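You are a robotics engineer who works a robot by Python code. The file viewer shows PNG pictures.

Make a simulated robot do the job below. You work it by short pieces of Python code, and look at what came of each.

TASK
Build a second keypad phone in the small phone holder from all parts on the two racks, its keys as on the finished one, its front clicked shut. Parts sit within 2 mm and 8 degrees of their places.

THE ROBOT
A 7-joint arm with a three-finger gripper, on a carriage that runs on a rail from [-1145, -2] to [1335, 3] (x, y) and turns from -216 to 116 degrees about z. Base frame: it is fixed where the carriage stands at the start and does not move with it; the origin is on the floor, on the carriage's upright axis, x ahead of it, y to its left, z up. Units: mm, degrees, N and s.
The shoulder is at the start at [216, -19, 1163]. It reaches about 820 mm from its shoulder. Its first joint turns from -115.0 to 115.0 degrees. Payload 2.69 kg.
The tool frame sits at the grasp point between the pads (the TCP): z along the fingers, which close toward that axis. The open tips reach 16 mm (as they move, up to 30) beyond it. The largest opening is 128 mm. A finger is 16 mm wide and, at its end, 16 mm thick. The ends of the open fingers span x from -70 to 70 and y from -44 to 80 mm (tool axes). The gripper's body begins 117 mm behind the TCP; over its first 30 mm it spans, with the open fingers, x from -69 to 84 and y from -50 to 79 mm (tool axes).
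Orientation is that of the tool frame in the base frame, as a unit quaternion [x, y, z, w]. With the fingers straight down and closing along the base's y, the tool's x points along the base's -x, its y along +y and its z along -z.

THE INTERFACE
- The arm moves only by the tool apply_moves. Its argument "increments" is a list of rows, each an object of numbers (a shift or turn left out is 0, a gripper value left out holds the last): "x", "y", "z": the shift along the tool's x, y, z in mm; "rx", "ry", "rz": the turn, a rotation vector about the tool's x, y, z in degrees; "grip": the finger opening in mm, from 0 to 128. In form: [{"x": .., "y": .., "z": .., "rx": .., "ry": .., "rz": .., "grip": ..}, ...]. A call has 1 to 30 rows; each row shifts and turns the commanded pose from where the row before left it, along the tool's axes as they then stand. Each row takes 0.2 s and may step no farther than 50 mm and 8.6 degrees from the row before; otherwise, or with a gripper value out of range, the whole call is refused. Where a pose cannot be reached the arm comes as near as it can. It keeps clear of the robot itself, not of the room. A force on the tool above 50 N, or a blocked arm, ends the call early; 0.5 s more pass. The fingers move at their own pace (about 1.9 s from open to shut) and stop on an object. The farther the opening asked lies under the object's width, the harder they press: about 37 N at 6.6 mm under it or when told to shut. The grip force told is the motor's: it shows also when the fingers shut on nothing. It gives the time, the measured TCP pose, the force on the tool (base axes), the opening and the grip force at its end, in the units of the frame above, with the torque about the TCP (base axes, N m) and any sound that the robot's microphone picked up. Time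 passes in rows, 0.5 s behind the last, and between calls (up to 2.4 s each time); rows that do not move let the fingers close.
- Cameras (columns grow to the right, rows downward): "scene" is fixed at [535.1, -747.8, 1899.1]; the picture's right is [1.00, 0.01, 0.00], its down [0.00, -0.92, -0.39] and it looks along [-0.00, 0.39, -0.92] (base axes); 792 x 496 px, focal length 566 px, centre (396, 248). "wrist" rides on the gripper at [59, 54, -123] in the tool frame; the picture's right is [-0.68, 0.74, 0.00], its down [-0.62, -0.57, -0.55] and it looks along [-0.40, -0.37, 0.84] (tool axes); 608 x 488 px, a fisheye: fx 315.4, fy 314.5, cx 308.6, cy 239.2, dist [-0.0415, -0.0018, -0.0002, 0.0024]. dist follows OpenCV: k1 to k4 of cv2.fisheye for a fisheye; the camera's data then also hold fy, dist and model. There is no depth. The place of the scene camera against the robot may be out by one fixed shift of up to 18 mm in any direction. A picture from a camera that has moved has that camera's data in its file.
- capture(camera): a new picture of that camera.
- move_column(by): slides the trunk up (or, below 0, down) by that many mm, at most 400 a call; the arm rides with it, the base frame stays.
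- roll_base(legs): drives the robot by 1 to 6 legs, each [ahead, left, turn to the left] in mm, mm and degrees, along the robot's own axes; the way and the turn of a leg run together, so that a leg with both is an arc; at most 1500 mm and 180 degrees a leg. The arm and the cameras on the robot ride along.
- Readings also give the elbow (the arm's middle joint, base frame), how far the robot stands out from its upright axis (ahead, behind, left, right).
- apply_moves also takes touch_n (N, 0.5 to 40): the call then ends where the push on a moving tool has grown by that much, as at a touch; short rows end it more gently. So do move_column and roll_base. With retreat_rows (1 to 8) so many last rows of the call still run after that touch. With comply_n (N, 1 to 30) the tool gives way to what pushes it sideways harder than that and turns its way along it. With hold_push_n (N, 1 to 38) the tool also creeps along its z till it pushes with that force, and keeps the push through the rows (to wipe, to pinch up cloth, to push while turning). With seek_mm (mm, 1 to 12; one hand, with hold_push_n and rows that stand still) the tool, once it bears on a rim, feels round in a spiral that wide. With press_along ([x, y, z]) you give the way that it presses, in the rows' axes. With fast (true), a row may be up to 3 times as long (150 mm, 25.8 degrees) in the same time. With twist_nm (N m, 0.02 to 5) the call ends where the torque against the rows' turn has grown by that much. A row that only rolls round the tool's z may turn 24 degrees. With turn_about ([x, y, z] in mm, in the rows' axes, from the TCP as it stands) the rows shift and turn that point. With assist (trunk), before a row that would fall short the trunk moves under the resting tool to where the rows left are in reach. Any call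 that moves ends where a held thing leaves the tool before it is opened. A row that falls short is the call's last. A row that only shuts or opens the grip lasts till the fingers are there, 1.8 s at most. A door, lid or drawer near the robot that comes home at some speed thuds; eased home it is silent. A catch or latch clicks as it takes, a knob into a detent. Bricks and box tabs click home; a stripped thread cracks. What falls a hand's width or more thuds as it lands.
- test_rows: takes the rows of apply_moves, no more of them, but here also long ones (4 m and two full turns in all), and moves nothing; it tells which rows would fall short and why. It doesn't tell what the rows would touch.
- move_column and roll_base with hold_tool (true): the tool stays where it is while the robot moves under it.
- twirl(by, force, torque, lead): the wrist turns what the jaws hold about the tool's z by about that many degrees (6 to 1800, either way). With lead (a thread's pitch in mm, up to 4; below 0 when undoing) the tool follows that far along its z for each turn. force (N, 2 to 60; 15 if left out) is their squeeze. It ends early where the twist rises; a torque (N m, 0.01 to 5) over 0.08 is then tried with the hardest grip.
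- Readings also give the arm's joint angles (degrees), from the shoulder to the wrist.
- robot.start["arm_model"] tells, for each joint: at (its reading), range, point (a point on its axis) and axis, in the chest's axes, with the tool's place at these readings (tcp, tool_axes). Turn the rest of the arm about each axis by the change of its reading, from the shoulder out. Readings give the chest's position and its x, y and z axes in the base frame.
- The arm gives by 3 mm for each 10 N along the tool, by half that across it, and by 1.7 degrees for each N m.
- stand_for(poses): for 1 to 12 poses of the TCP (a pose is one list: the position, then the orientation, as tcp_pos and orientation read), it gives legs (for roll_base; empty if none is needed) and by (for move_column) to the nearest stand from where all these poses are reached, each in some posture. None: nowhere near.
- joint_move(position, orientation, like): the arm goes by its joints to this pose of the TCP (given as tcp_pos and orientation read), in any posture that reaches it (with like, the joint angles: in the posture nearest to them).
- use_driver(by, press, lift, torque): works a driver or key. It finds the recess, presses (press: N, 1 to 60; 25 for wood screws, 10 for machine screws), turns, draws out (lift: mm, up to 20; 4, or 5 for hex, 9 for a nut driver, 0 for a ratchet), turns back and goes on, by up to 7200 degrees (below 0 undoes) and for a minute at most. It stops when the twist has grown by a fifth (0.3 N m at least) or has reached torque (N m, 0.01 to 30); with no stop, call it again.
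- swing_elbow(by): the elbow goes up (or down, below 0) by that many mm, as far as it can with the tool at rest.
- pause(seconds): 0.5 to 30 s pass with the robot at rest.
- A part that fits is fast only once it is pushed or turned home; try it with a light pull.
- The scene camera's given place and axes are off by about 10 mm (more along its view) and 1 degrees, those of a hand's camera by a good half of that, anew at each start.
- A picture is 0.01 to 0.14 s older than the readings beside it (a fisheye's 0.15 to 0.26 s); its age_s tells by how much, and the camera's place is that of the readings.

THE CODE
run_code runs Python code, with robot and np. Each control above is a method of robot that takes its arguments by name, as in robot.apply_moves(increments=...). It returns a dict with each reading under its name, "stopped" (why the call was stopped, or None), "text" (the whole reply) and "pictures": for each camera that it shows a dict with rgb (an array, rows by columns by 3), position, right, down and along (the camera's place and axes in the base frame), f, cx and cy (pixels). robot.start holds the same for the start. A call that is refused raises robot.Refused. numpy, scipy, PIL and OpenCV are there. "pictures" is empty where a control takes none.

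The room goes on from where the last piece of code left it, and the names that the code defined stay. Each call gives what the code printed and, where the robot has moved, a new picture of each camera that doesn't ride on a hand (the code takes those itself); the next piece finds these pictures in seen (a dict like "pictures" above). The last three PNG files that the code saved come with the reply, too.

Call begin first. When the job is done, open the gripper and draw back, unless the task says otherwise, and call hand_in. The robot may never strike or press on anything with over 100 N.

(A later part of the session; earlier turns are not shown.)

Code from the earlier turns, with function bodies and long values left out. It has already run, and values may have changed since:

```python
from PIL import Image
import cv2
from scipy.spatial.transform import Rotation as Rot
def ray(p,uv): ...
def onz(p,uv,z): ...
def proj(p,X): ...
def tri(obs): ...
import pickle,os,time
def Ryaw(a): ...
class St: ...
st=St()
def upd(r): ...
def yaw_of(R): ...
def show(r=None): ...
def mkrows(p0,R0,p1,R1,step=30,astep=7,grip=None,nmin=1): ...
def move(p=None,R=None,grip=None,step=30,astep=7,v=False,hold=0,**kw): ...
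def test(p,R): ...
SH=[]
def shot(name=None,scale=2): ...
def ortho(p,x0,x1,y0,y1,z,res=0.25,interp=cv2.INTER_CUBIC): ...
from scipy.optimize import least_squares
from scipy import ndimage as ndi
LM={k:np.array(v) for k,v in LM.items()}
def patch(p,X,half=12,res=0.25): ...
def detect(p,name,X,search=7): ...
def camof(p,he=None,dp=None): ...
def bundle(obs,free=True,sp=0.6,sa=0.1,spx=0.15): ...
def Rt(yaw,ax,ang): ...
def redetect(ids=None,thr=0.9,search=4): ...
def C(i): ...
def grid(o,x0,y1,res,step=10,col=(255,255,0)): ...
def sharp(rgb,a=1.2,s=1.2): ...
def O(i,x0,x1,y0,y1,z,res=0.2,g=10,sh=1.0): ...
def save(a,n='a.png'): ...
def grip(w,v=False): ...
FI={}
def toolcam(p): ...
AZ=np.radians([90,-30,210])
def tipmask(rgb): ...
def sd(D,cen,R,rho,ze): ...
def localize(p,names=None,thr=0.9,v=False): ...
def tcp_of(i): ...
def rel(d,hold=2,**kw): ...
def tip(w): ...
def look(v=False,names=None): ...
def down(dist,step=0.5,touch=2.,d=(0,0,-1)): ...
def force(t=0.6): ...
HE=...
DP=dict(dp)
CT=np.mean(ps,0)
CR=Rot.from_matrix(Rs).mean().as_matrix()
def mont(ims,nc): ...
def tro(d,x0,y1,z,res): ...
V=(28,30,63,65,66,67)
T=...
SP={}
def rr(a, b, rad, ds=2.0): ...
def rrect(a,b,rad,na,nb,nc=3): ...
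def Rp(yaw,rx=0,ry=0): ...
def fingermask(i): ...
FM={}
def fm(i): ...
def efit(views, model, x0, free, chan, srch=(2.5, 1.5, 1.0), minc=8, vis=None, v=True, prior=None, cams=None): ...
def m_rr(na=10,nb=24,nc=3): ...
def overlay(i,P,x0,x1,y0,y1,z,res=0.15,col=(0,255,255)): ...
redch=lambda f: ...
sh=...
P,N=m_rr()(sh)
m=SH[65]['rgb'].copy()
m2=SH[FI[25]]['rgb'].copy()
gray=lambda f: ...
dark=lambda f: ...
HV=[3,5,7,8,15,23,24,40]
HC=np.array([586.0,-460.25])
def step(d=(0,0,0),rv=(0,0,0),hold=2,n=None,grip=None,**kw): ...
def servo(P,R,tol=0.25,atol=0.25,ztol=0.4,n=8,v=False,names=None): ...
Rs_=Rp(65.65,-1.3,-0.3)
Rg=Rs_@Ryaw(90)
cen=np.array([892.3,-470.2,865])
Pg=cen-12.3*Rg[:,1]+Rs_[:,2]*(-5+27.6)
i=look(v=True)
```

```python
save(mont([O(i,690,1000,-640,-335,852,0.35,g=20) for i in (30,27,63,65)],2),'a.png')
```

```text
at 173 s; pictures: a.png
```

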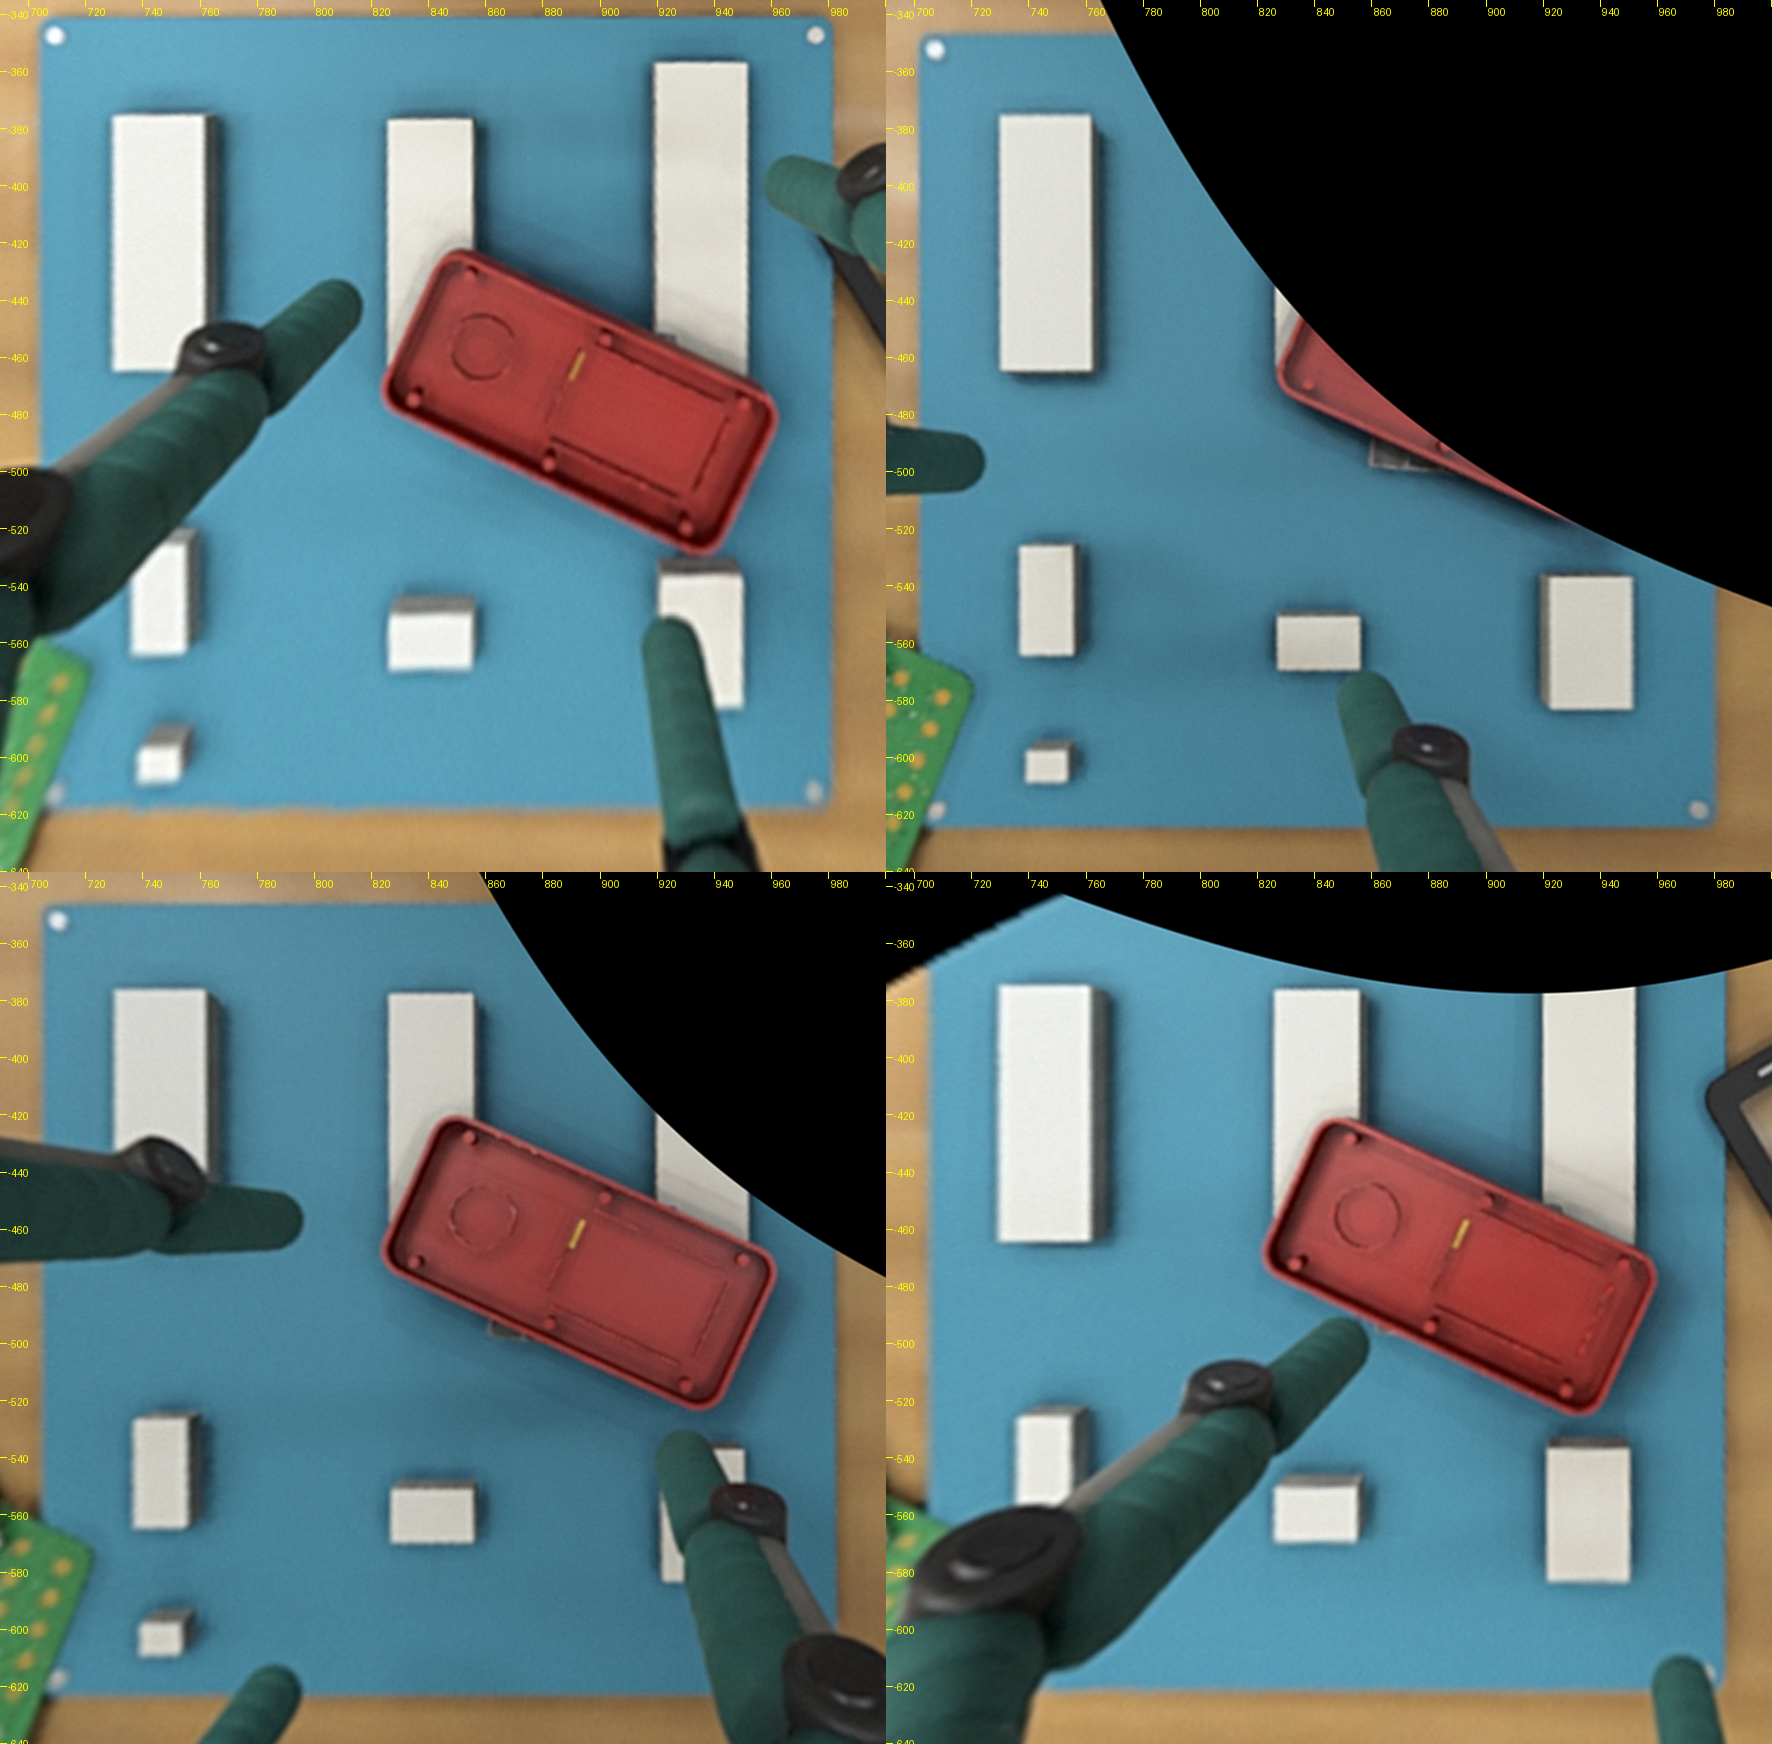

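```python
RE={}
for k,(x0,x1,y0,y1) in {'P1':(729.5,762,-465,-375.3),'P2':(825.8,855.6,-464,-376.5),'P3':(919,951.8,-484,-356.7),'P4':(736.3,755.7,-564.5,-525.5),'P5':(826.5,856,-570,-550),'P6':(921.8,951.2,-583,-536.6),'P7':(738.6,753.7,-609,-597)}.items():
    RE[k]=dict(x=(x0+x1)/2,y=(y0+y1)/2,z=852.,yaw=0.15,a=x1-x0,b=y1-y0,r=2.)
for r_,y in enumerate((-390.3,-440.3,-490.5)):
    for c_,x in enumerate((244.8,292.8,340.8,388.8,436.8)):
        vert=(r_,c_) in ((0,2),(1,0),(1,3),(2,1))
        RE['q%d%d'%(r_,c_)]=dict(x=x,y=y,z=851.5,yaw=0.1,a=6.4 if vert else 11.4,b=11.4 if vert else 6.4,r=1.5)
def re_model(k):
    x=RE[k];return m_rr(max(2,int(x['a']/6)),max(2,int(x['b']/6)),0)
BV=[26,27,28,29,30,31,62,63,64,65,66,67,68]
KV=[17,18,19,20,21,22,11,13,14,15]
for k in list(RE):
    if k in ('q00','q24'): continue
    print(k,end=' ')
    pr={'b':(RE[k]['b'],0.3)} if k in('P2','P3') else None
    RE[k]=efit(BV if k[0]=='P' else KV,re_model(k),RE[k],['x','y','z','a','b'],gray,srch=(1.5,1.),prior=pr)
```

```text
P1 {'x': 746.15, 'y': -420.12, 'z': 852.58, 'yaw': 0.15, 'a': 32.15, 'b': 89.48, 'r': 2.0, '_n': 247.0, '_mad': 0.12}
P2 {'x': 841.23, 'y': -420.42, 'z': 853.23, 'yaw': 0.15, 'a': 29.85, 'b': 87.08, 'r': 2.0, '_n': 214.0, '_mad': 0.16}
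P3 {'x': 935.73, 'y': -420.47, 'z': 852.49, 'yaw': 0.15, 'a': 32.1, 'b': 127.18, 'r': 2.0, '_n': 299.0, '_mad': 0.08}
P4 {'x': 746.5, 'y': -545.1, 'z': 852.66, 'yaw': 0.15, 'a': 18.95, 'b': 38.25, 'r': 2.0, '_n': 158.0, '_mad': 0.13}
P5 {'x': 841.22, 'y': -559.88, 'z': 852.73, 'yaw': 0.15, 'a': 28.95, 'b': 18.82, 'r': 2.0, '_n': 126.0, '_mad': 0.16}
P6 {'x': 936.05, 'y': -559.82, 'z': 852.7, 'yaw': 0.15, 'a': 28.93, 'b': 46.25, 'r': 2.0, '_n': 204.0, '_mad': 0.14}
P7 {'x': 746.51, 'y': -602.91, 'z': 852.71, 'yaw': 0.15, 'a': 14.64, 'b': 11.27, 'r': 2.0, '_n': 74.0, '_mad': 0.12}
q01 {'x': 293.52, 'y': -390.65, 'z': 852.36, 'yaw': 0.1, 'a': 9.8, 'b': 5.92, 'r': 1.5, '_n': 43.0, '_mad': 0.13}
q02 {'x': 340.87, 'y': -390.48, 'z': 852.33, 'yaw': 0.1, 'a': 6.04, 'b': 11.16, 'r': 1.5, '_n': 50.0, '_mad': 0.11}
q03 {'x': 388.85, 'y': -390.51, 'z': 852.55, 'yaw': 0.1, 'a': 11.16, 'b': 5.87, 'r': 1.5, '_n': 64.0, '_mad': 0.1}
q04 {'x': 436.76, 'y': -390.43, 'z': 852.49, 'yaw': 0.1, 'a': 11.13, 'b': 5.9, 'r': 1.5, '_n': 48.0, '_mad': 0.06}
q10 {'x': 245.03, 'y': -440.5, 'z': 852.42, 'yaw': 0.1, 'a': 6.03, 'b': 11.05, 'r': 1.5, '_n': 40.0, '_mad': 0.1}
q11 {'x': 292.93, 'y': -440.57, 'z': 852.45, 'yaw': 0.1, 'a': 11.22, 'b': 5.94, 'r': 1.5, '_n': 61.0, '_mad': 0.13}
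q12 {'x': 340.9, 'y': -440.47, 'z': 852.44, 'yaw': 0.1, 'a': 11.23, 'b': 5.87, 'r': 1.5, '_n': 72.0, '_mad': 0.08}
q13 {'x': 388.9, 'y': -440.35, 'z': 852.45, 'yaw': 0.1, 'a': 5.91, 'b': 11.02, 'r': 1.5, '_n': 64.0, '_mad': 0.09}
q14 {'x': 436.78, 'y': -440.3, 'z': 852.45, 'yaw': 0.1, 'a': 11.24, 'b': 5.86, 'r': 1.5, '_n': 64.0, '_mad': 0.08}
q20 {'x': 245.04, 'y': -490.42, 'z': 852.46, 'yaw': 0.1, 'a': 11.13, 'b': 5.9, 'r': 1.5, '_n': 50.0, '_mad': 0.11}
q21 {'x': 292.95, 'y': -490.46, 'z': 852.35, 'yaw': 0.1, 'a': 5.92, 'b': 11.2, 'r': 1.5, '_n': 63.0, '_mad': 0.12}
q22 {'x': 341.5, 'y': -490.42, 'z': 852.42, 'yaw': 0.1, 'a': 10.02, 'b': 5.94, 'r': 1.5, '_n': 64.0, '_mad': 0.1}
q23 {'x': 388.97, 'y': -490.3, 'z': 852.58, 'yaw': 0.1, 'a': 11.18, 'b': 5.87, 'r': 1.5, '_n': 56.0, '_mad': 0.11}
at 173 s; pictures: none, as the robot has not moved
```

```python
RE['q01'].update(x=292.85,a=11.15);RE['q22'].update(x=340.95,a=11.15)
RE['q00'].update(x=244.9,y=-390.55,z=852.45,a=11.15,b=5.9);RE['q24'].update(x=436.9,y=-490.25,z=852.45,a=11.15,b=5.9)
HV=[3,5,7,8,15,23,24,25,40,14,12,13]
RE['plate']=efit(HV,m_rr(12,24,0),dict(x=585.9,y=-460.2,z=851,yaw=0.1,a=106,b=178,r=8),['x','y','z','yaw','a','b'],gray,minc=4)
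EL=[]
for k,x in RE.items():
    if k in('q00','q24'): continue
    P,N=(re_model(k) if k!='plate' else m_rr(12,24,0))(x);EL.append((k,P,N,1,False))
def m_blocks(x):
    P=[];N=[]
    for sx in(1,-1):
        for sy in (1,-1):
            for t in(-4,-1.5,1.5,4): P.append([sx*x['ox'],sy*x['cy']+t,0]);N.append([sx,0,0])
            for t in(1.5,3.5):
                for e in (1,-1): P.append([sx*(x['ox']-t),sy*x['cy']+e*x['hw'],0]);N.append([0,e,0])
        for t in(-4,-1.5,1.5,4): P.append([t,sx*x['oy'],0]);N.append([0,sx,0])
        for t in(1.5,3.5):
            for e in (1,-1): P.append([e*x['hw'],sx*(x['oy']-t),0]);N.append([e,0,0])
    R=Rp(x['yaw']);return np.array(P)@R.T+[x['x'],x['y'],x['z']],np.array(N,float)@R.T
blk=efit(HV,m_blocks,dict(x=586,y=-460.25,z=868,yaw=0.1,ox=39,oy=72,cy=41,hw=7),['x','y','z','yaw','ox','oy','cy','hw'],dark,vis=lambda d:d<-0.01,srch=(1.5,1))
P,N=m_blocks(blk);EL.append(('blk',P,N,-1,True))
def edge_obs(i,c,G,P,N,pol,sil,s,minc=7):
    dd=c['position']-P;dist=np.linalg.norm(dd,axis=1);dd=dd/dist[:,None]
    uv0=proj(c,P);ok=(dd[:,2]>0.5)&(uv0[:,0]>6)&(uv0[:,0]<602)&(uv0[:,1]>6)&(uv0[:,1]<448)&(dist<330)
    ok&=np.where(sil,(dd*N).sum(1)<-0.01,True)
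    idx=np.where(ok)[0]
    if len(idx)==0: return idx,np.zeros((0,3))
    t=np.arange(-s-0.8,s+0.81,0.1)
    Q=P[idx,None]+N[idx,None]*t[None,:,None];uv=proj(c,Q.reshape(-1,3)).reshape(len(idx),len(t),2)
    val=ndi.map_coordinates(G,[uv[...,1],uv[...,0]],order=3,mode='nearest',prefilter=False)*pol[idx,None]
    msk=ndi.map_coordinates(fm(i),[uv[...,1],uv[...,0]],order=0,cval=1).max(1)
    g=-ndi.gaussian_filter1d(val,2.5,axis=1,order=1)/0.1
    k=g[:,8:-8].argmax(1)+8;gm=g[np.arange(len(k)),k]
    ok=(msk==0)&(gm>minc)&(k>8)&(k<len(t)-9);j=np.where(ok)[0];kk=k[j]
    ga,gb,gc=g[j,kk-1],g[j,kk],g[j,kk+1];off=0.5*(ga-gc)/(ga-2*gb+gc-1e-9)
    idx=idx[j];E=P[idx]+N[idx]*(t[kk]+off*0.1)[:,None]
    D=E-c['position'];D/=np.linalg.norm(D,axis=1,keepdims=True)
    Rc=np.stack([c['right'],c['down'],c['along']],1)
    return idx,D@Rc
def localize(p,names=None,thr=0.9,v=False):
    i=p if np.isscalar(p) else p['id'];p=SH[i]
    c0=camof(p);pos2=p['tp']+p['tR']@CT;Rc0=np.stack([c0['right'],c0['down'],c0['along']],1)
    d0=np.concatenate([(pos2-c0['position'])*0.4,Rot.from_matrix(p['tR']@CR@Rc0.T).as_rotvec(degrees=True)*0.25])
    P=np.concatenate([e[1] for e in EL]);N=np.concatenate([e[2] for e in EL])
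    pol=np.concatenate([np.full(len(e[1]),e[3]) for e in EL]);sil=np.concatenate([np.full(len(e[1]),e[4]) for e in EL])
    G=ndi.spline_filter(gray(p['rgb'].astype(np.float32)),3);dp=d0.copy()
    for it,s in enumerate((2.2,1.2,0.7)):
        c=camof(p,HE,dp);ob=[]
        if it==2:
            for k in (names or LM):
                u=proj(c,LM[k])[0]
                if not(0<u[0]<607 and 0<u[1]<487) or fm(i)[int(u[1]),int(u[0])]: continue
                d=detect(c,k,LM[k],1.5)
                if d is not None and d[1]>thr: ob.append((k,d[0]))
        idx,Dc=edge_obs(i,c,G,P,N,pol,sil,s)
        Tn=np.cross([0,0,1.],N[idx])
        def f(x):
            R=Rot.from_rotvec(x[3:],degrees=True).as_matrix()@Rc0;o=c0['position']+x[:3]
            n=np.cross(Tn,Dc@R.T);n/=np.linalg.norm(n,axis=1,keepdims=True)+1e-12
            r=[((P[idx]-o)*n).sum(1)/0.2]
            if ob:
                cc=camof(p,HE,x);r+=[(proj(cc,LM[k])[0]-uv)/0.2 for k,uv in ob]
            return np.concatenate(r+[(x-d0)[:3]/0.5,(x-d0)[3:]/0.08])
        s_=least_squares(f,dp,loss='cauchy',f_scale=2.5 if it==0 else 1.5);dp=s_.x
    DP[i]=dp;st.nloc=len(idx)+2*len(ob)
    if v: print('loc',i,len(idx),[k for k,_ in ob],dp,'mad %.2f'%(np.median(np.abs(s_.fun[:max(1,len(idx))]))*0.2))
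    return dp
t0=time.time()
for i in list(range(69,78))+[40,41,42,43]:
    localize(i,v=True);P,R=tcp_of(i);print('   ',P,'%.2f'%yaw_of(R))
print(time.time()-t0,Pg)
```

```text
{'x': 585.87, 'y': -460.35, 'z': 849.89, 'yaw': 0.23, 'a': 106.96, 'b': 179.0, 'r': 8.0, '_n': 724.0, '_mad': 0.13}
{'x': 585.93, 'y': -460.29, 'z': 867.82, 'yaw': 0.09, 'ox': 38.88, 'oy': 71.91, 'cy': 40.95, 'hw': 6.87, '_n': 271.0, '_mad': 0.09}
loc 69 92 ['b4'] [-0.05 -1.45  0.48  0.04 -0.08 -0.05] mad 0.07
    [ 895.38 -458.92  907.49] 155.68
loc 70 93 [] [ 1.01 -1.05 -1.55  0.04 -0.01  0.17] mad 0.09
    [ 897.25 -459.46  896.9 ] 155.79
loc 71 92 [] [ 1.14  0.11 -0.94  0.06 -0.   -0.03] mad 0.08
    [ 898.02 -460.18  895.23] 155.79
loc 72 92 [] [-1.05 -0.46  0.99  0.06 -0.05 -0.03] mad 0.08
    [ 897.15 -458.21  895.4 ] 155.79
loc 73 90 [] [-0.06  0.82  0.58  0.02  0.06  0.03] mad 0.07
    [ 896.14 -457.74  896.4 ] 155.79
loc 74 90 [] [-0.1  -0.78 -0.16  0.03  0.01  0.04] mad 0.08
    [ 895.9  -458.9   896.27] 155.77
loc 75 91 [] [ 0.38 -2.13  0.03 -0.03  0.05  0.08] mad 0.08
    [ 897.07 -458.86  895.27] 155.78
loc 76 91 [] [ 1.28 -0.49 -0.8  -0.   -0.    0.11] mad 0.07
    [ 897.45 -459.49  895.44] 155.75
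loc 77 88 [] [ 0.5  -0.53 -0.39  0.03 -0.13  0.18] mad 0.08
    [ 897.27 -460.29  887.1 ] 155.81
loc 40 137 ['k2', 'h1', 'h2', 'h3', 'h4'] [-0.48  0.16 -0.55  0.05 -0.05 -0.02] mad 0.09
    [ 587.13 -470.26  914.62] -90.22
loc 41 139 ['k2', 'h1', 'h2', 'h3', 'h4'] [-0.19  0.29 -0.51  0.04 -0.03 -0.02] mad 0.09
    [ 587.28 -470.16  914.69] -90.23
loc 42 138 ['k2', 'h1', 'h2', 'h3', 'h4'] [-0.24  0.29 -0.51  0.04 -0.05 -0.01] mad 0.09
    [ 587.28 -470.16  914.68] -90.22
loc 43 137 ['k2', 'h1', 'h2', 'h3', 'h4'] [-0.21  0.15 -0.53  0.08 -0.04 -0.01] mad 0.11
    [ 587.29 -470.22  914.62] -90.22
0.8728394508361816 [ 896.85 -458.89  887.66]
at 173 s; pictures: none, as the robot has not moved
```

```python
i=servo(Pg+[0,0,0.2],Rg,tol=0.5,ztol=0.6,atol=0.4,n=4,v=True)
grip(79,v=True);print(force())
i=look();print(st.vp)
step((0,0,6),n=4);show();print(force())
i2=look();print(st.vp)
save(np.hstack([SH[i]['rgb'],SH[i2]['rgb']]),'a.png')
```

```text
servo 78 [-0.41  1.41  0.8 ] [ 0.26 -0.35 -0.15]
  servo 79 [-0.21  0.47 -0.54] [-0.2   0.22 -0.13]
  servo 80 [ 0.51 -0.11  0.4 ] [-0.2   0.2  -0.16]
  servo 81 [ 0.46 -0.12  0.25] [-0.19  0.19 -0.14]
servo 3 e [ 0.46 -0.12  0.25] rv [-0.19  0.19 -0.14]
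t 176.4 p [ 895.4 -458.7  888.7] yaw 155.8 z [0.026, -0.002, -1.0] w 82.5 ff 13.7 F [-0.3, -0.1, -0.2] q [-79.6, 63.7, 35.5, 99.4, -11.8, 52.0, 114.8] stop None
   > mean force: [0.1, 0.07, -0.04]
   > joints allow a turn about the tool's z of: [60.0, -300.0]
[-0.26 -0.12  0.06]
[ 896.37 -458.74  887.76]
t 178.3 p [ 898.6 -458.5  894.6] yaw 155.8 z [0.026, -0.002, -1.0] w 82.5 ff 13.3 F [-0.6, 0.0, -1.0] q [-79.4, 63.3, 34.7, 99.3, -12.1, 53.1, 114.7] stop None
   > mean force: [0.12, -0.23, 0.05]
   > joints allow a turn about the tool's z of: [60.0, -300.0]
[ 0.   -0.26 -0.05]
[ 896.98 -458.42  893.41]
at 179 s; pictures: scene, a.png
```

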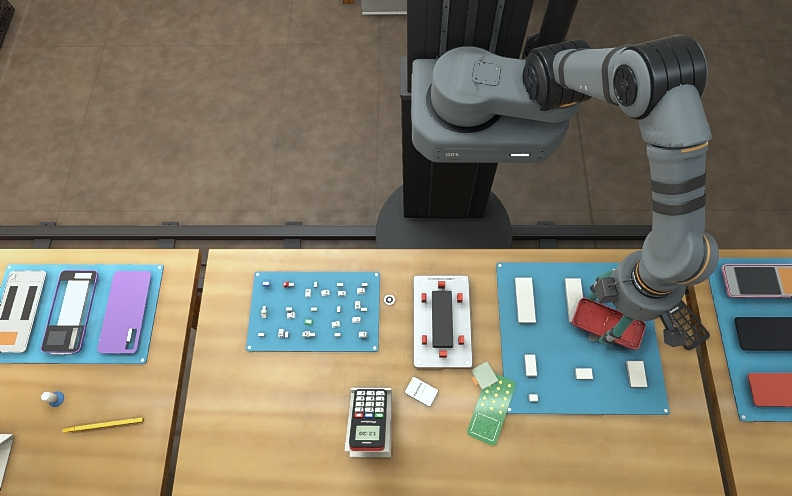

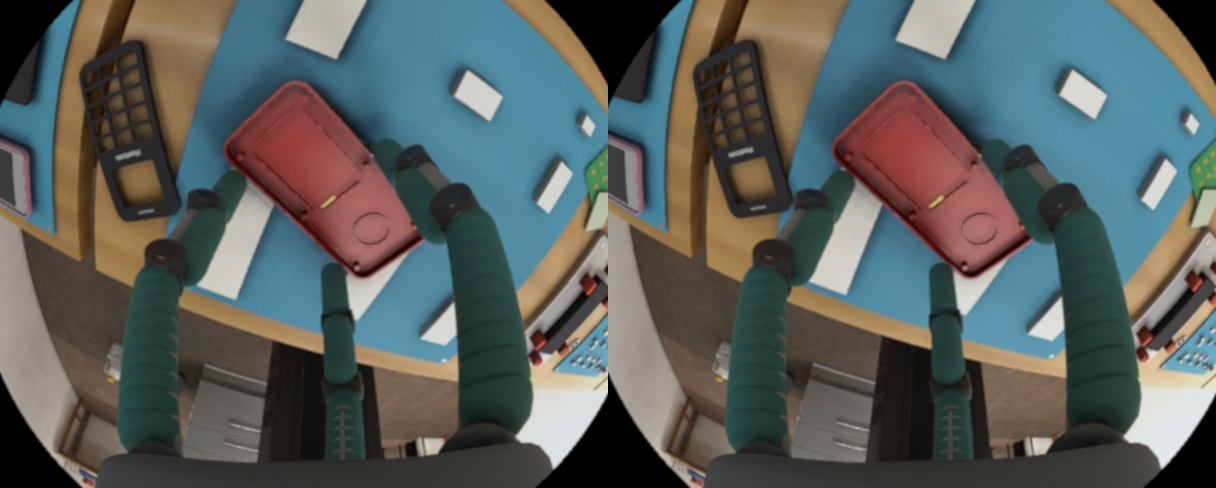

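```python
step((0,0,30),n=3)
move((760,-460,930),-150,step=20,astep=5)
move((HC[0]-12.3,HC[1],912),-90,step=20,astep=5,hold=3,v=True)
i=look(v=True);print(st.vp,yaw_of(st.vR),st.vR[:,2])
zr=st.vp[2]-27.6+5
x0=dict(x=st.vp[0]+12.3,y=st.vp[1],z=zr,yaw=180,rx=0,ry=0,a=57.9,b=124,r=9.3)
f1=efit([i],m_rr(),x0,['x','y','z','yaw','rx','ry'],redch,vis=lambda d:d<0.03,prior={'ry':(0,1)})
f2=efit([i],m_rr(),x0,['x','y','z','yaw','rx','ry'],dark,vis=lambda d:d<0.03,prior={'ry':(0,1)},minc=4)
save(np.hstack([overlay(i,m_rr()(f1)[0],540,635,-535,-385,zr,0.15),overlay(i,m_rr()(f2)[0],540,635,-535,-385,zr,0.15)]),'a.png')
Image.fromarray(SH[i]['rgb']).resize((1216,976),Image.BICUBIC).save('b.png')
```

```text
t 185.8 p [ 574.7 -460.8  912.7] yaw -90.2 z [-0.001, -0.001, -1.0] w 82.5 ff 12.5 F [-0.3, 0.5, -0.7] q [-41.4, 70.3, 23.1, 115.4, -13.0, 48.2, -41.4] stop None
   > mean force: [-0.4, 0.04, -0.28]
   > joints allow a turn about the tool's z of: [220.0, -140.0]
loc 84 98 ['k1', 'k2', 'h1', 'h2', 'b4'] [-0.12  0.73  0.24 -0.01 -0.1   0.13] mad 0.08
[ 574.48 -460.96  912.87] -90.10397170464151 [-0.  0. -1.]
{'x': 586.18, 'y': -461.14, 'z': 887.62, 'yaw': 180.13, 'rx': 0.6, 'ry': 0.3, 'a': 57.9, 'b': 124.0, 'r': 9.3, '_n': 31.0, '_mad': 0.05}
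{'x': 589.96, 'y': -461.41, 'z': 892.32, 'yaw': 178.87, 'rx': -6.04, 'ry': -2.6, 'a': 57.9, 'b': 124.0, 'r': 9.3, '_n': 37.0, '_mad': 0.09}
at 186 s; pictures: scene, a.png, b.png
```

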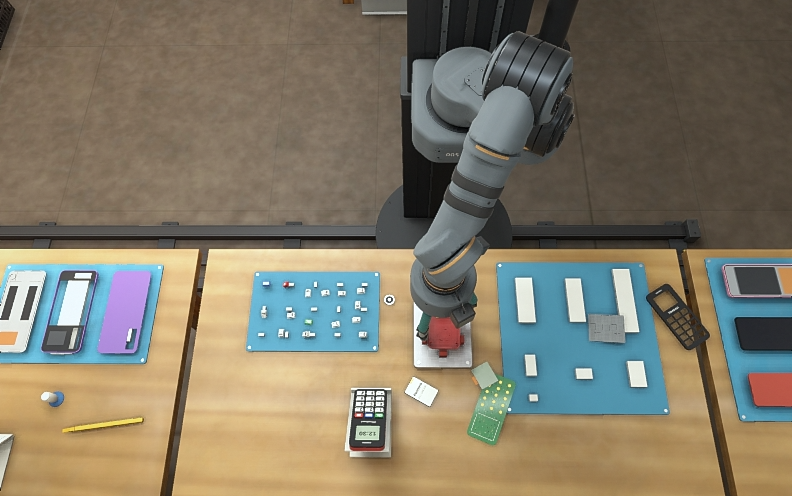

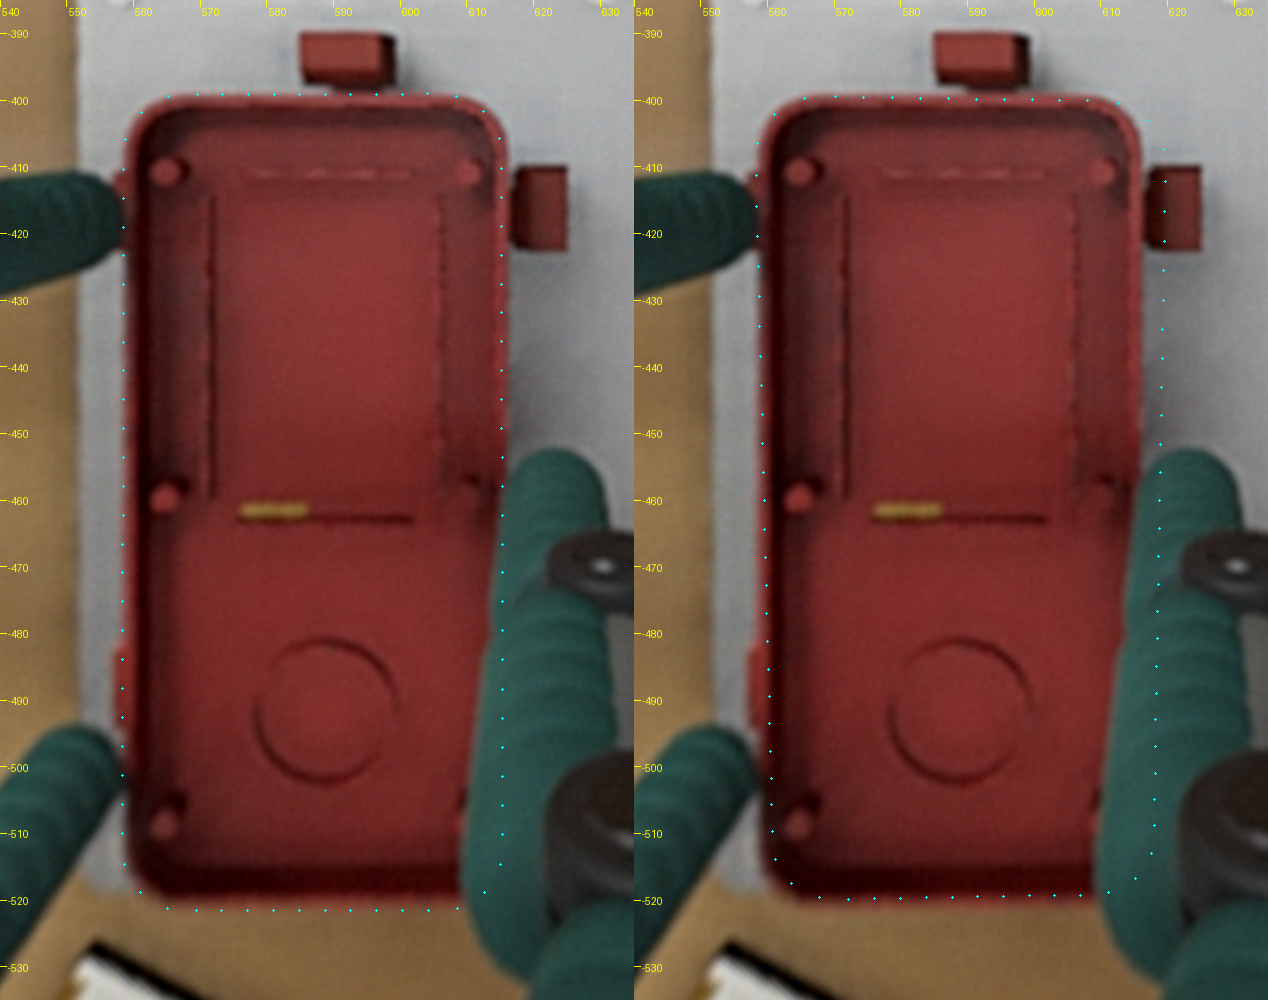

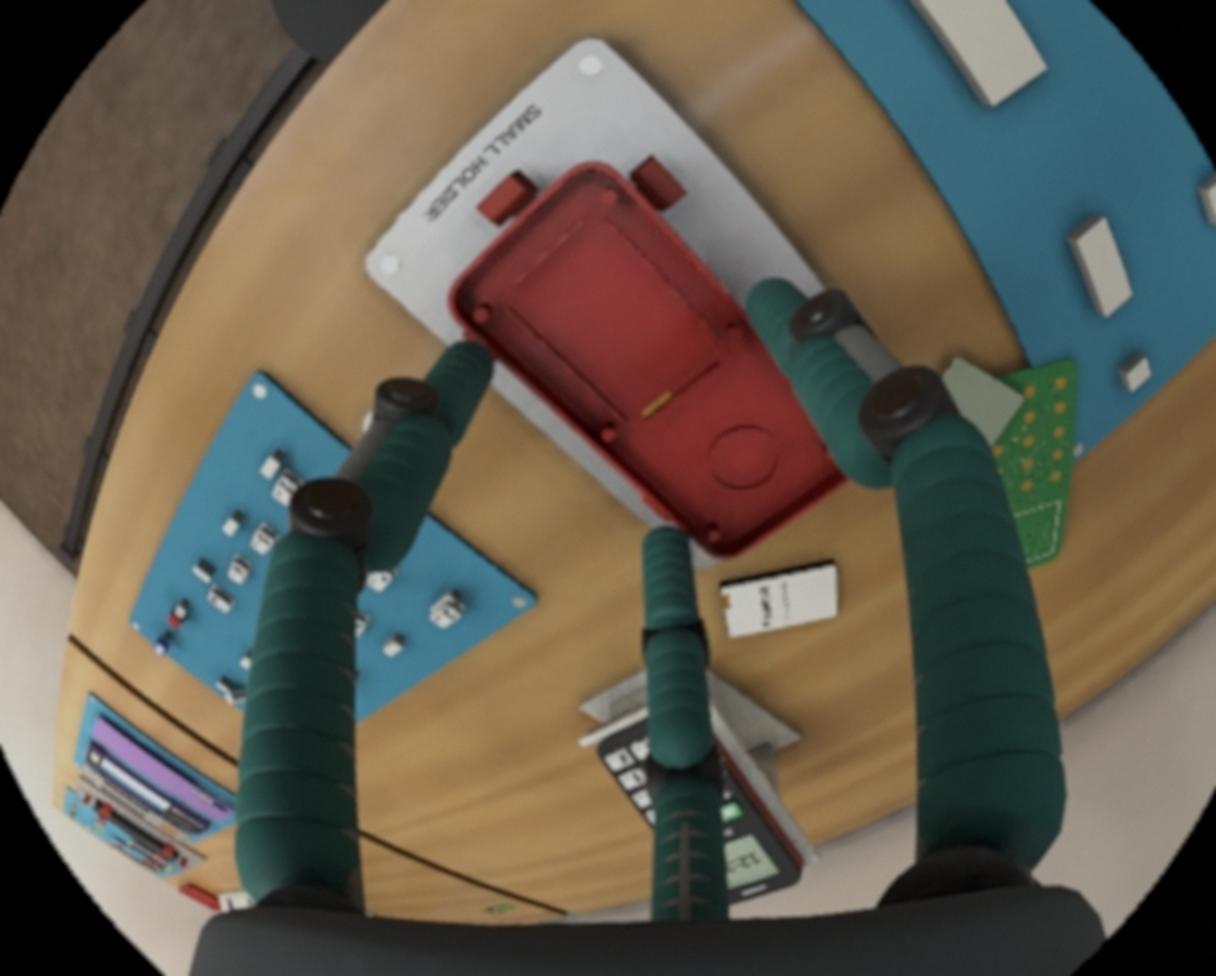

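```python
i=servo((573.7,-460.45,902.5),-89.95,tol=0.35,ztol=0.6,v=True)
r=down(9,step=0.5,touch=3);show()
i=look();print(st.vp,force())
save(O(i,540,635,-535,-385,872,0.15),'a.png')
```

```text
servo 85 [ -0.76   0.51 -10.35] [-0.08 -0.1   0.15]
  servo 86 [ 0.05 -0.62 -0.8 ] [-0.08 -0.07 -0.37]
  servo 87 [-0.09  0.27 -0.72] [-0.13 -0.13  0.19]
  servo 88 [-0.05  0.24  0.47] [-0.11 -0.1   0.17]
servo 3 e [-0.05  0.24  0.47] rv [-0.11 -0.1   0.17]
t 190.7 p [ 573.4 -459.9  897.1] yaw -90.0 z [0.003, 0.0, -1.0] w 82.5 ff 13.1 F [0.0, 0.7, -1.7] q [-41.4, 70.9, 25.2, 116.4, -11.2, 44.8, -41.8] stop stopped in row 11: the force on the tool changed by as much as was asked; the commanded pose now lies on the row's line, as far along as the tool got
   > joints allow a turn about the tool's z of: [210.0, -140.0]
   > heard: snap
   > stopped in row 11: the force on the tool changed by as much as was asked; the commanded pose now lies on the row's line, as far along as the tool got
[ 573.53 -460.06  897.78] [ 0.78  0.42 -2.56]
at 191 s; pictures: scene, a.png
```

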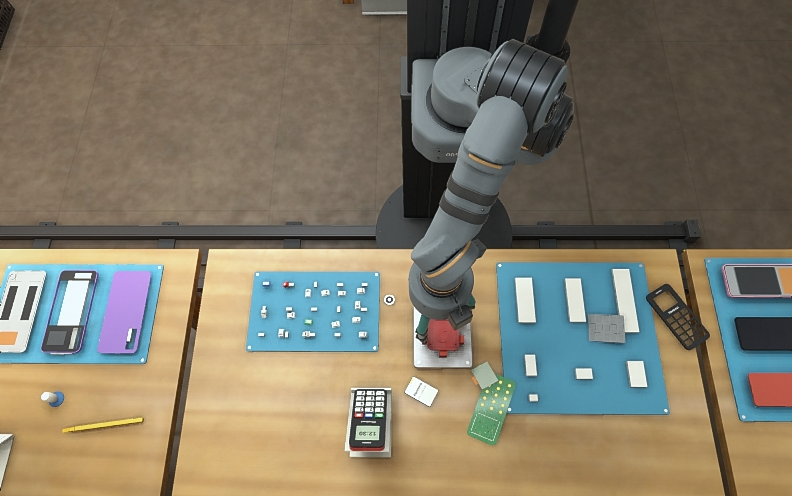

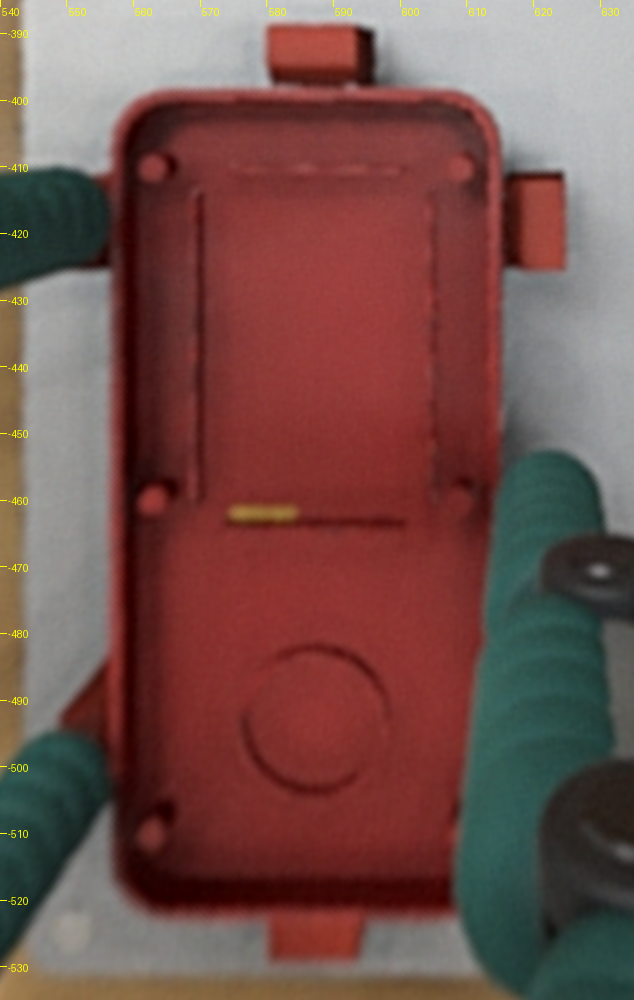

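```python
step((0,0,-1.2),n=2);print(force());i=look();print(st.vp)
grip(92,v=True)
step((0,0,20),n=3);grip(128)
ids=[]
for pos,yaw in [((585,-490,915),-45),((560,-470,915),-135),((590,-440,915),-225)]:
    move(pos,yaw,hold=3);ids.append(look(v=True))
save(mont([O(i,545,628,-535,-385,872,0.15) for i in ids],3),'a.png');print(ids)
```

```text
[ 2.76  0.85 -0.1 ]
[ 573.56 -460.1   897.79]
t 193.4 p [ 572.4 -459.8  898.3] yaw -90.2 z [-0.003, 0.0, -1.0] w 92.4 ff 0.1 F [-0.6, 0.2, 0.1] q [-41.6, 70.9, 25.2, 116.4, -11.8, 44.5, -41.0] stop None
   > mean force: [1.0, 0.23, -0.47]
   > joints allow a turn about the tool's z of: [210.0, -140.0]
loc 91 184 ['ring', 'k1', 'h2', 'h3', 'h4', 'b1', 'b4'] [-1.25 -0.01  0.56  0.09 -0.02  0.02] mad 0.11
loc 92 116 ['ring', 'k1', 'k2', 'h3', 'h4', 'b4'] [ 1.47  0.15  0.76 -0.01 -0.   -0.04] mad 0.11
loc 93 164 ['ring', 'k1', 'k2', 'h2', 'h3', 'h4', 'b1'] [-1.4  -0.39  0.9  -0.08 -0.15 -0.23] mad 0.12
[91, 92, 93]
at 204 s; pictures: scene, a.png
```

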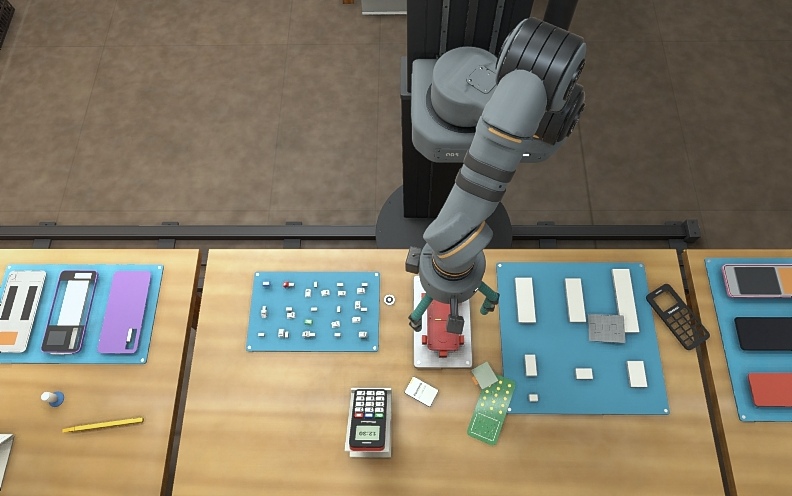

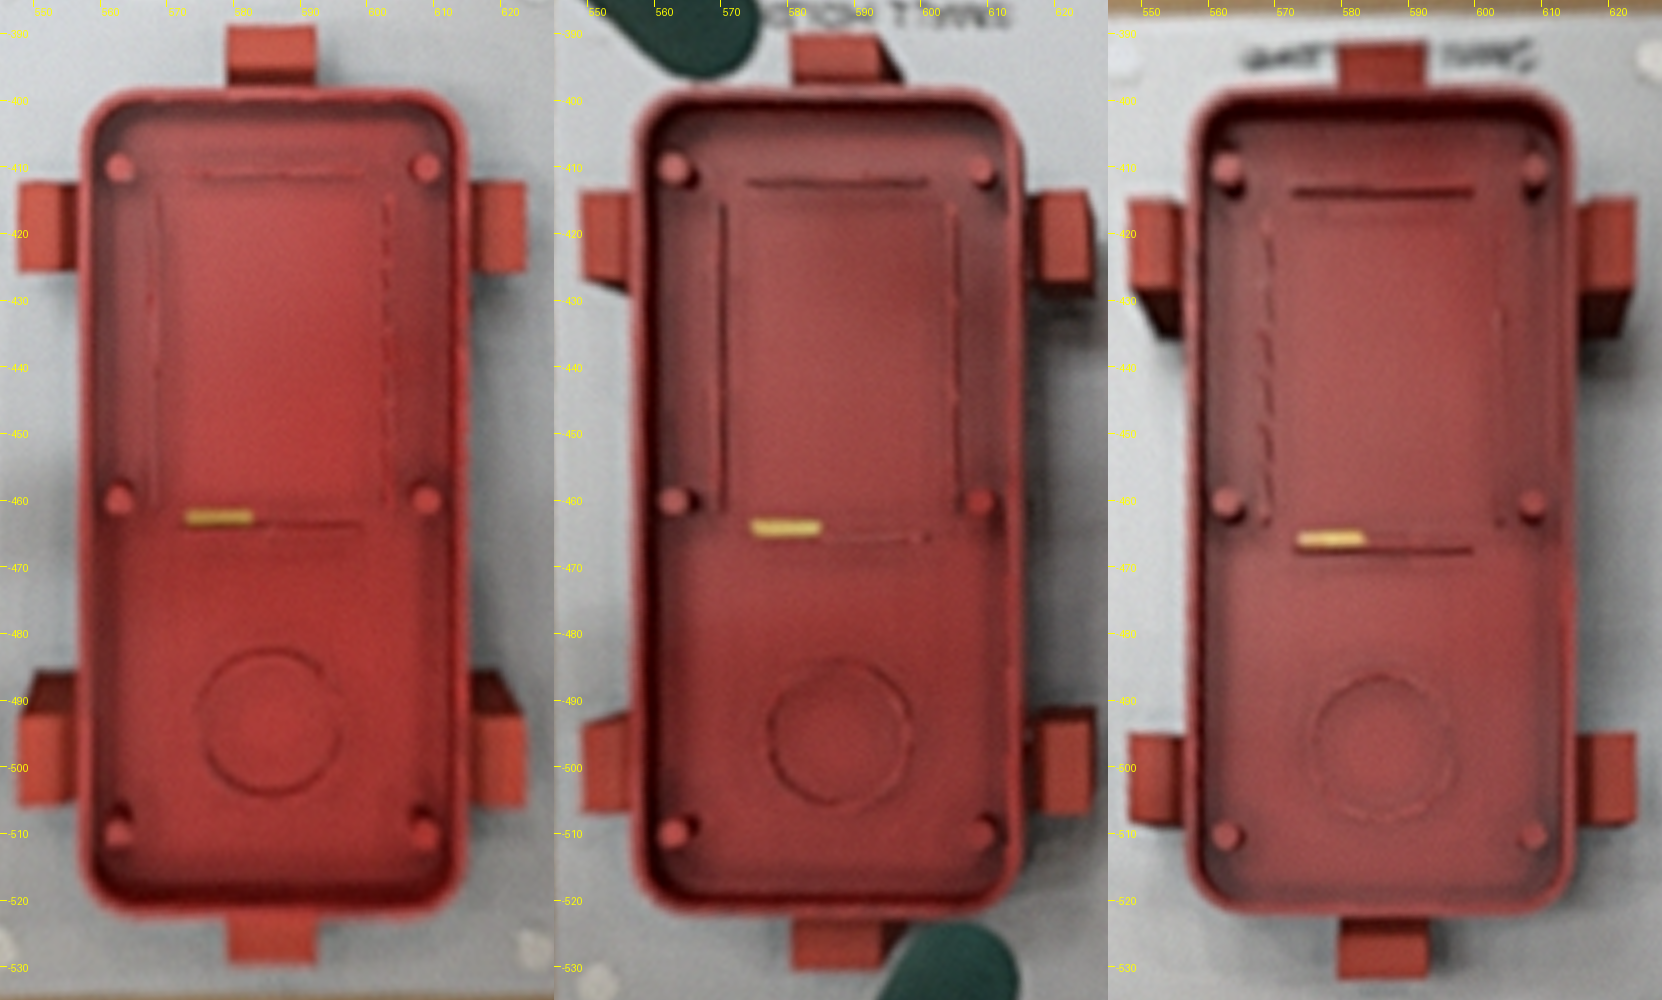

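```python
V=(91,92,93)
T={'A':[(120,167),(120,167),(118,168)],'F':[(425,833),(425,833),(425,835)],'gold':[(218,517),(232,527),(222,539)],'ring':[(270,722),(285,732),(274,747)],
'ribTL':[(155,177),(169,183),(159,192)],'ribBR':[(387,526),(401,538),(392,550)]}
for k,l in T.items(): print(k,tro(dict(zip(V,l)),545,-385,872,0.15))
shl=efit(V,m_rr(),dict(x=585.9,y=-460.25,z=873.5,yaw=180.1,a=57.9,b=124,r=9.),['x','y','z','yaw','a','b','r'],dark,vis=lambda d:d<0.0,minc=4,srch=(1.2,1))
shl2=efit(V,m_rr(),dict(x=585.9,y=-460.25,z=873.5,yaw=180.1,a=54.5,b=120.5,r=7.5),['x','y','z','yaw','a','b','r'],dark,vis=lambda d:d<-0.02,minc=3,srch=(1.2,1))
move((600,-460,930),-150);move((750,-480,930),-110)
ids=[]
for pos,yaw in [((880,-500,895),-90),((890,-490,895),-20),((870,-470,895),-170),((910,-480,895),-230)]:
    move(pos,yaw,hold=3);ids.append(look(v=True))
save(mont([O(i,850,940,-510,-440,850,0.1,g=5) for i in ids],2),'a.png');print(ids)
```

```text
A (array([ 562.84, -410.03,  871.75]), 0.3)
F (array([ 608.76, -510.15,  871.63]), 0.2)
gold (array([ 577.75, -464.16,  866.37]), 0.1)
ring (array([ 585.77, -496.18,  865.64]), 0.3)
ribTL (array([ 568.26, -411.34,  867.67]), 0.5)
ribBR (array([ 603.97, -465.77,  866.02]), 0.1)
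{'x': 585.36, 'y': -460.22, 'z': 871.65, 'yaw': 179.8, 'a': 56.7, 'b': 123.85, 'r': 8.93, '_n': 114.0, '_mad': 0.14}
{'x': 585.96, 'y': -460.35, 'z': 872.81, 'yaw': 179.89, 'a': 54.89, 'b': 120.62, 'r': 7.06, '_n': 157.0, '_mad': 0.15}
loc 94 119 ['b1'] [ 0.3  -1.33 -0.3  -0.08 -0.06  0.06] mad 0.08
loc 95 129 ['b2'] [ 0.66  1.46  0.37 -0.21  0.15  0.15] mad 0.09
loc 96 103 ['b2'] [-1.22 -0.87  1.18 -0.08 -0.16 -0.01] mad 0.07
loc 97 132 [] [-0.07 -0.59 -0.31 -0.06  0.09  0.04] mad 0.09
[94, 95, 96, 97]
at 221 s; pictures: scene, a.png
```

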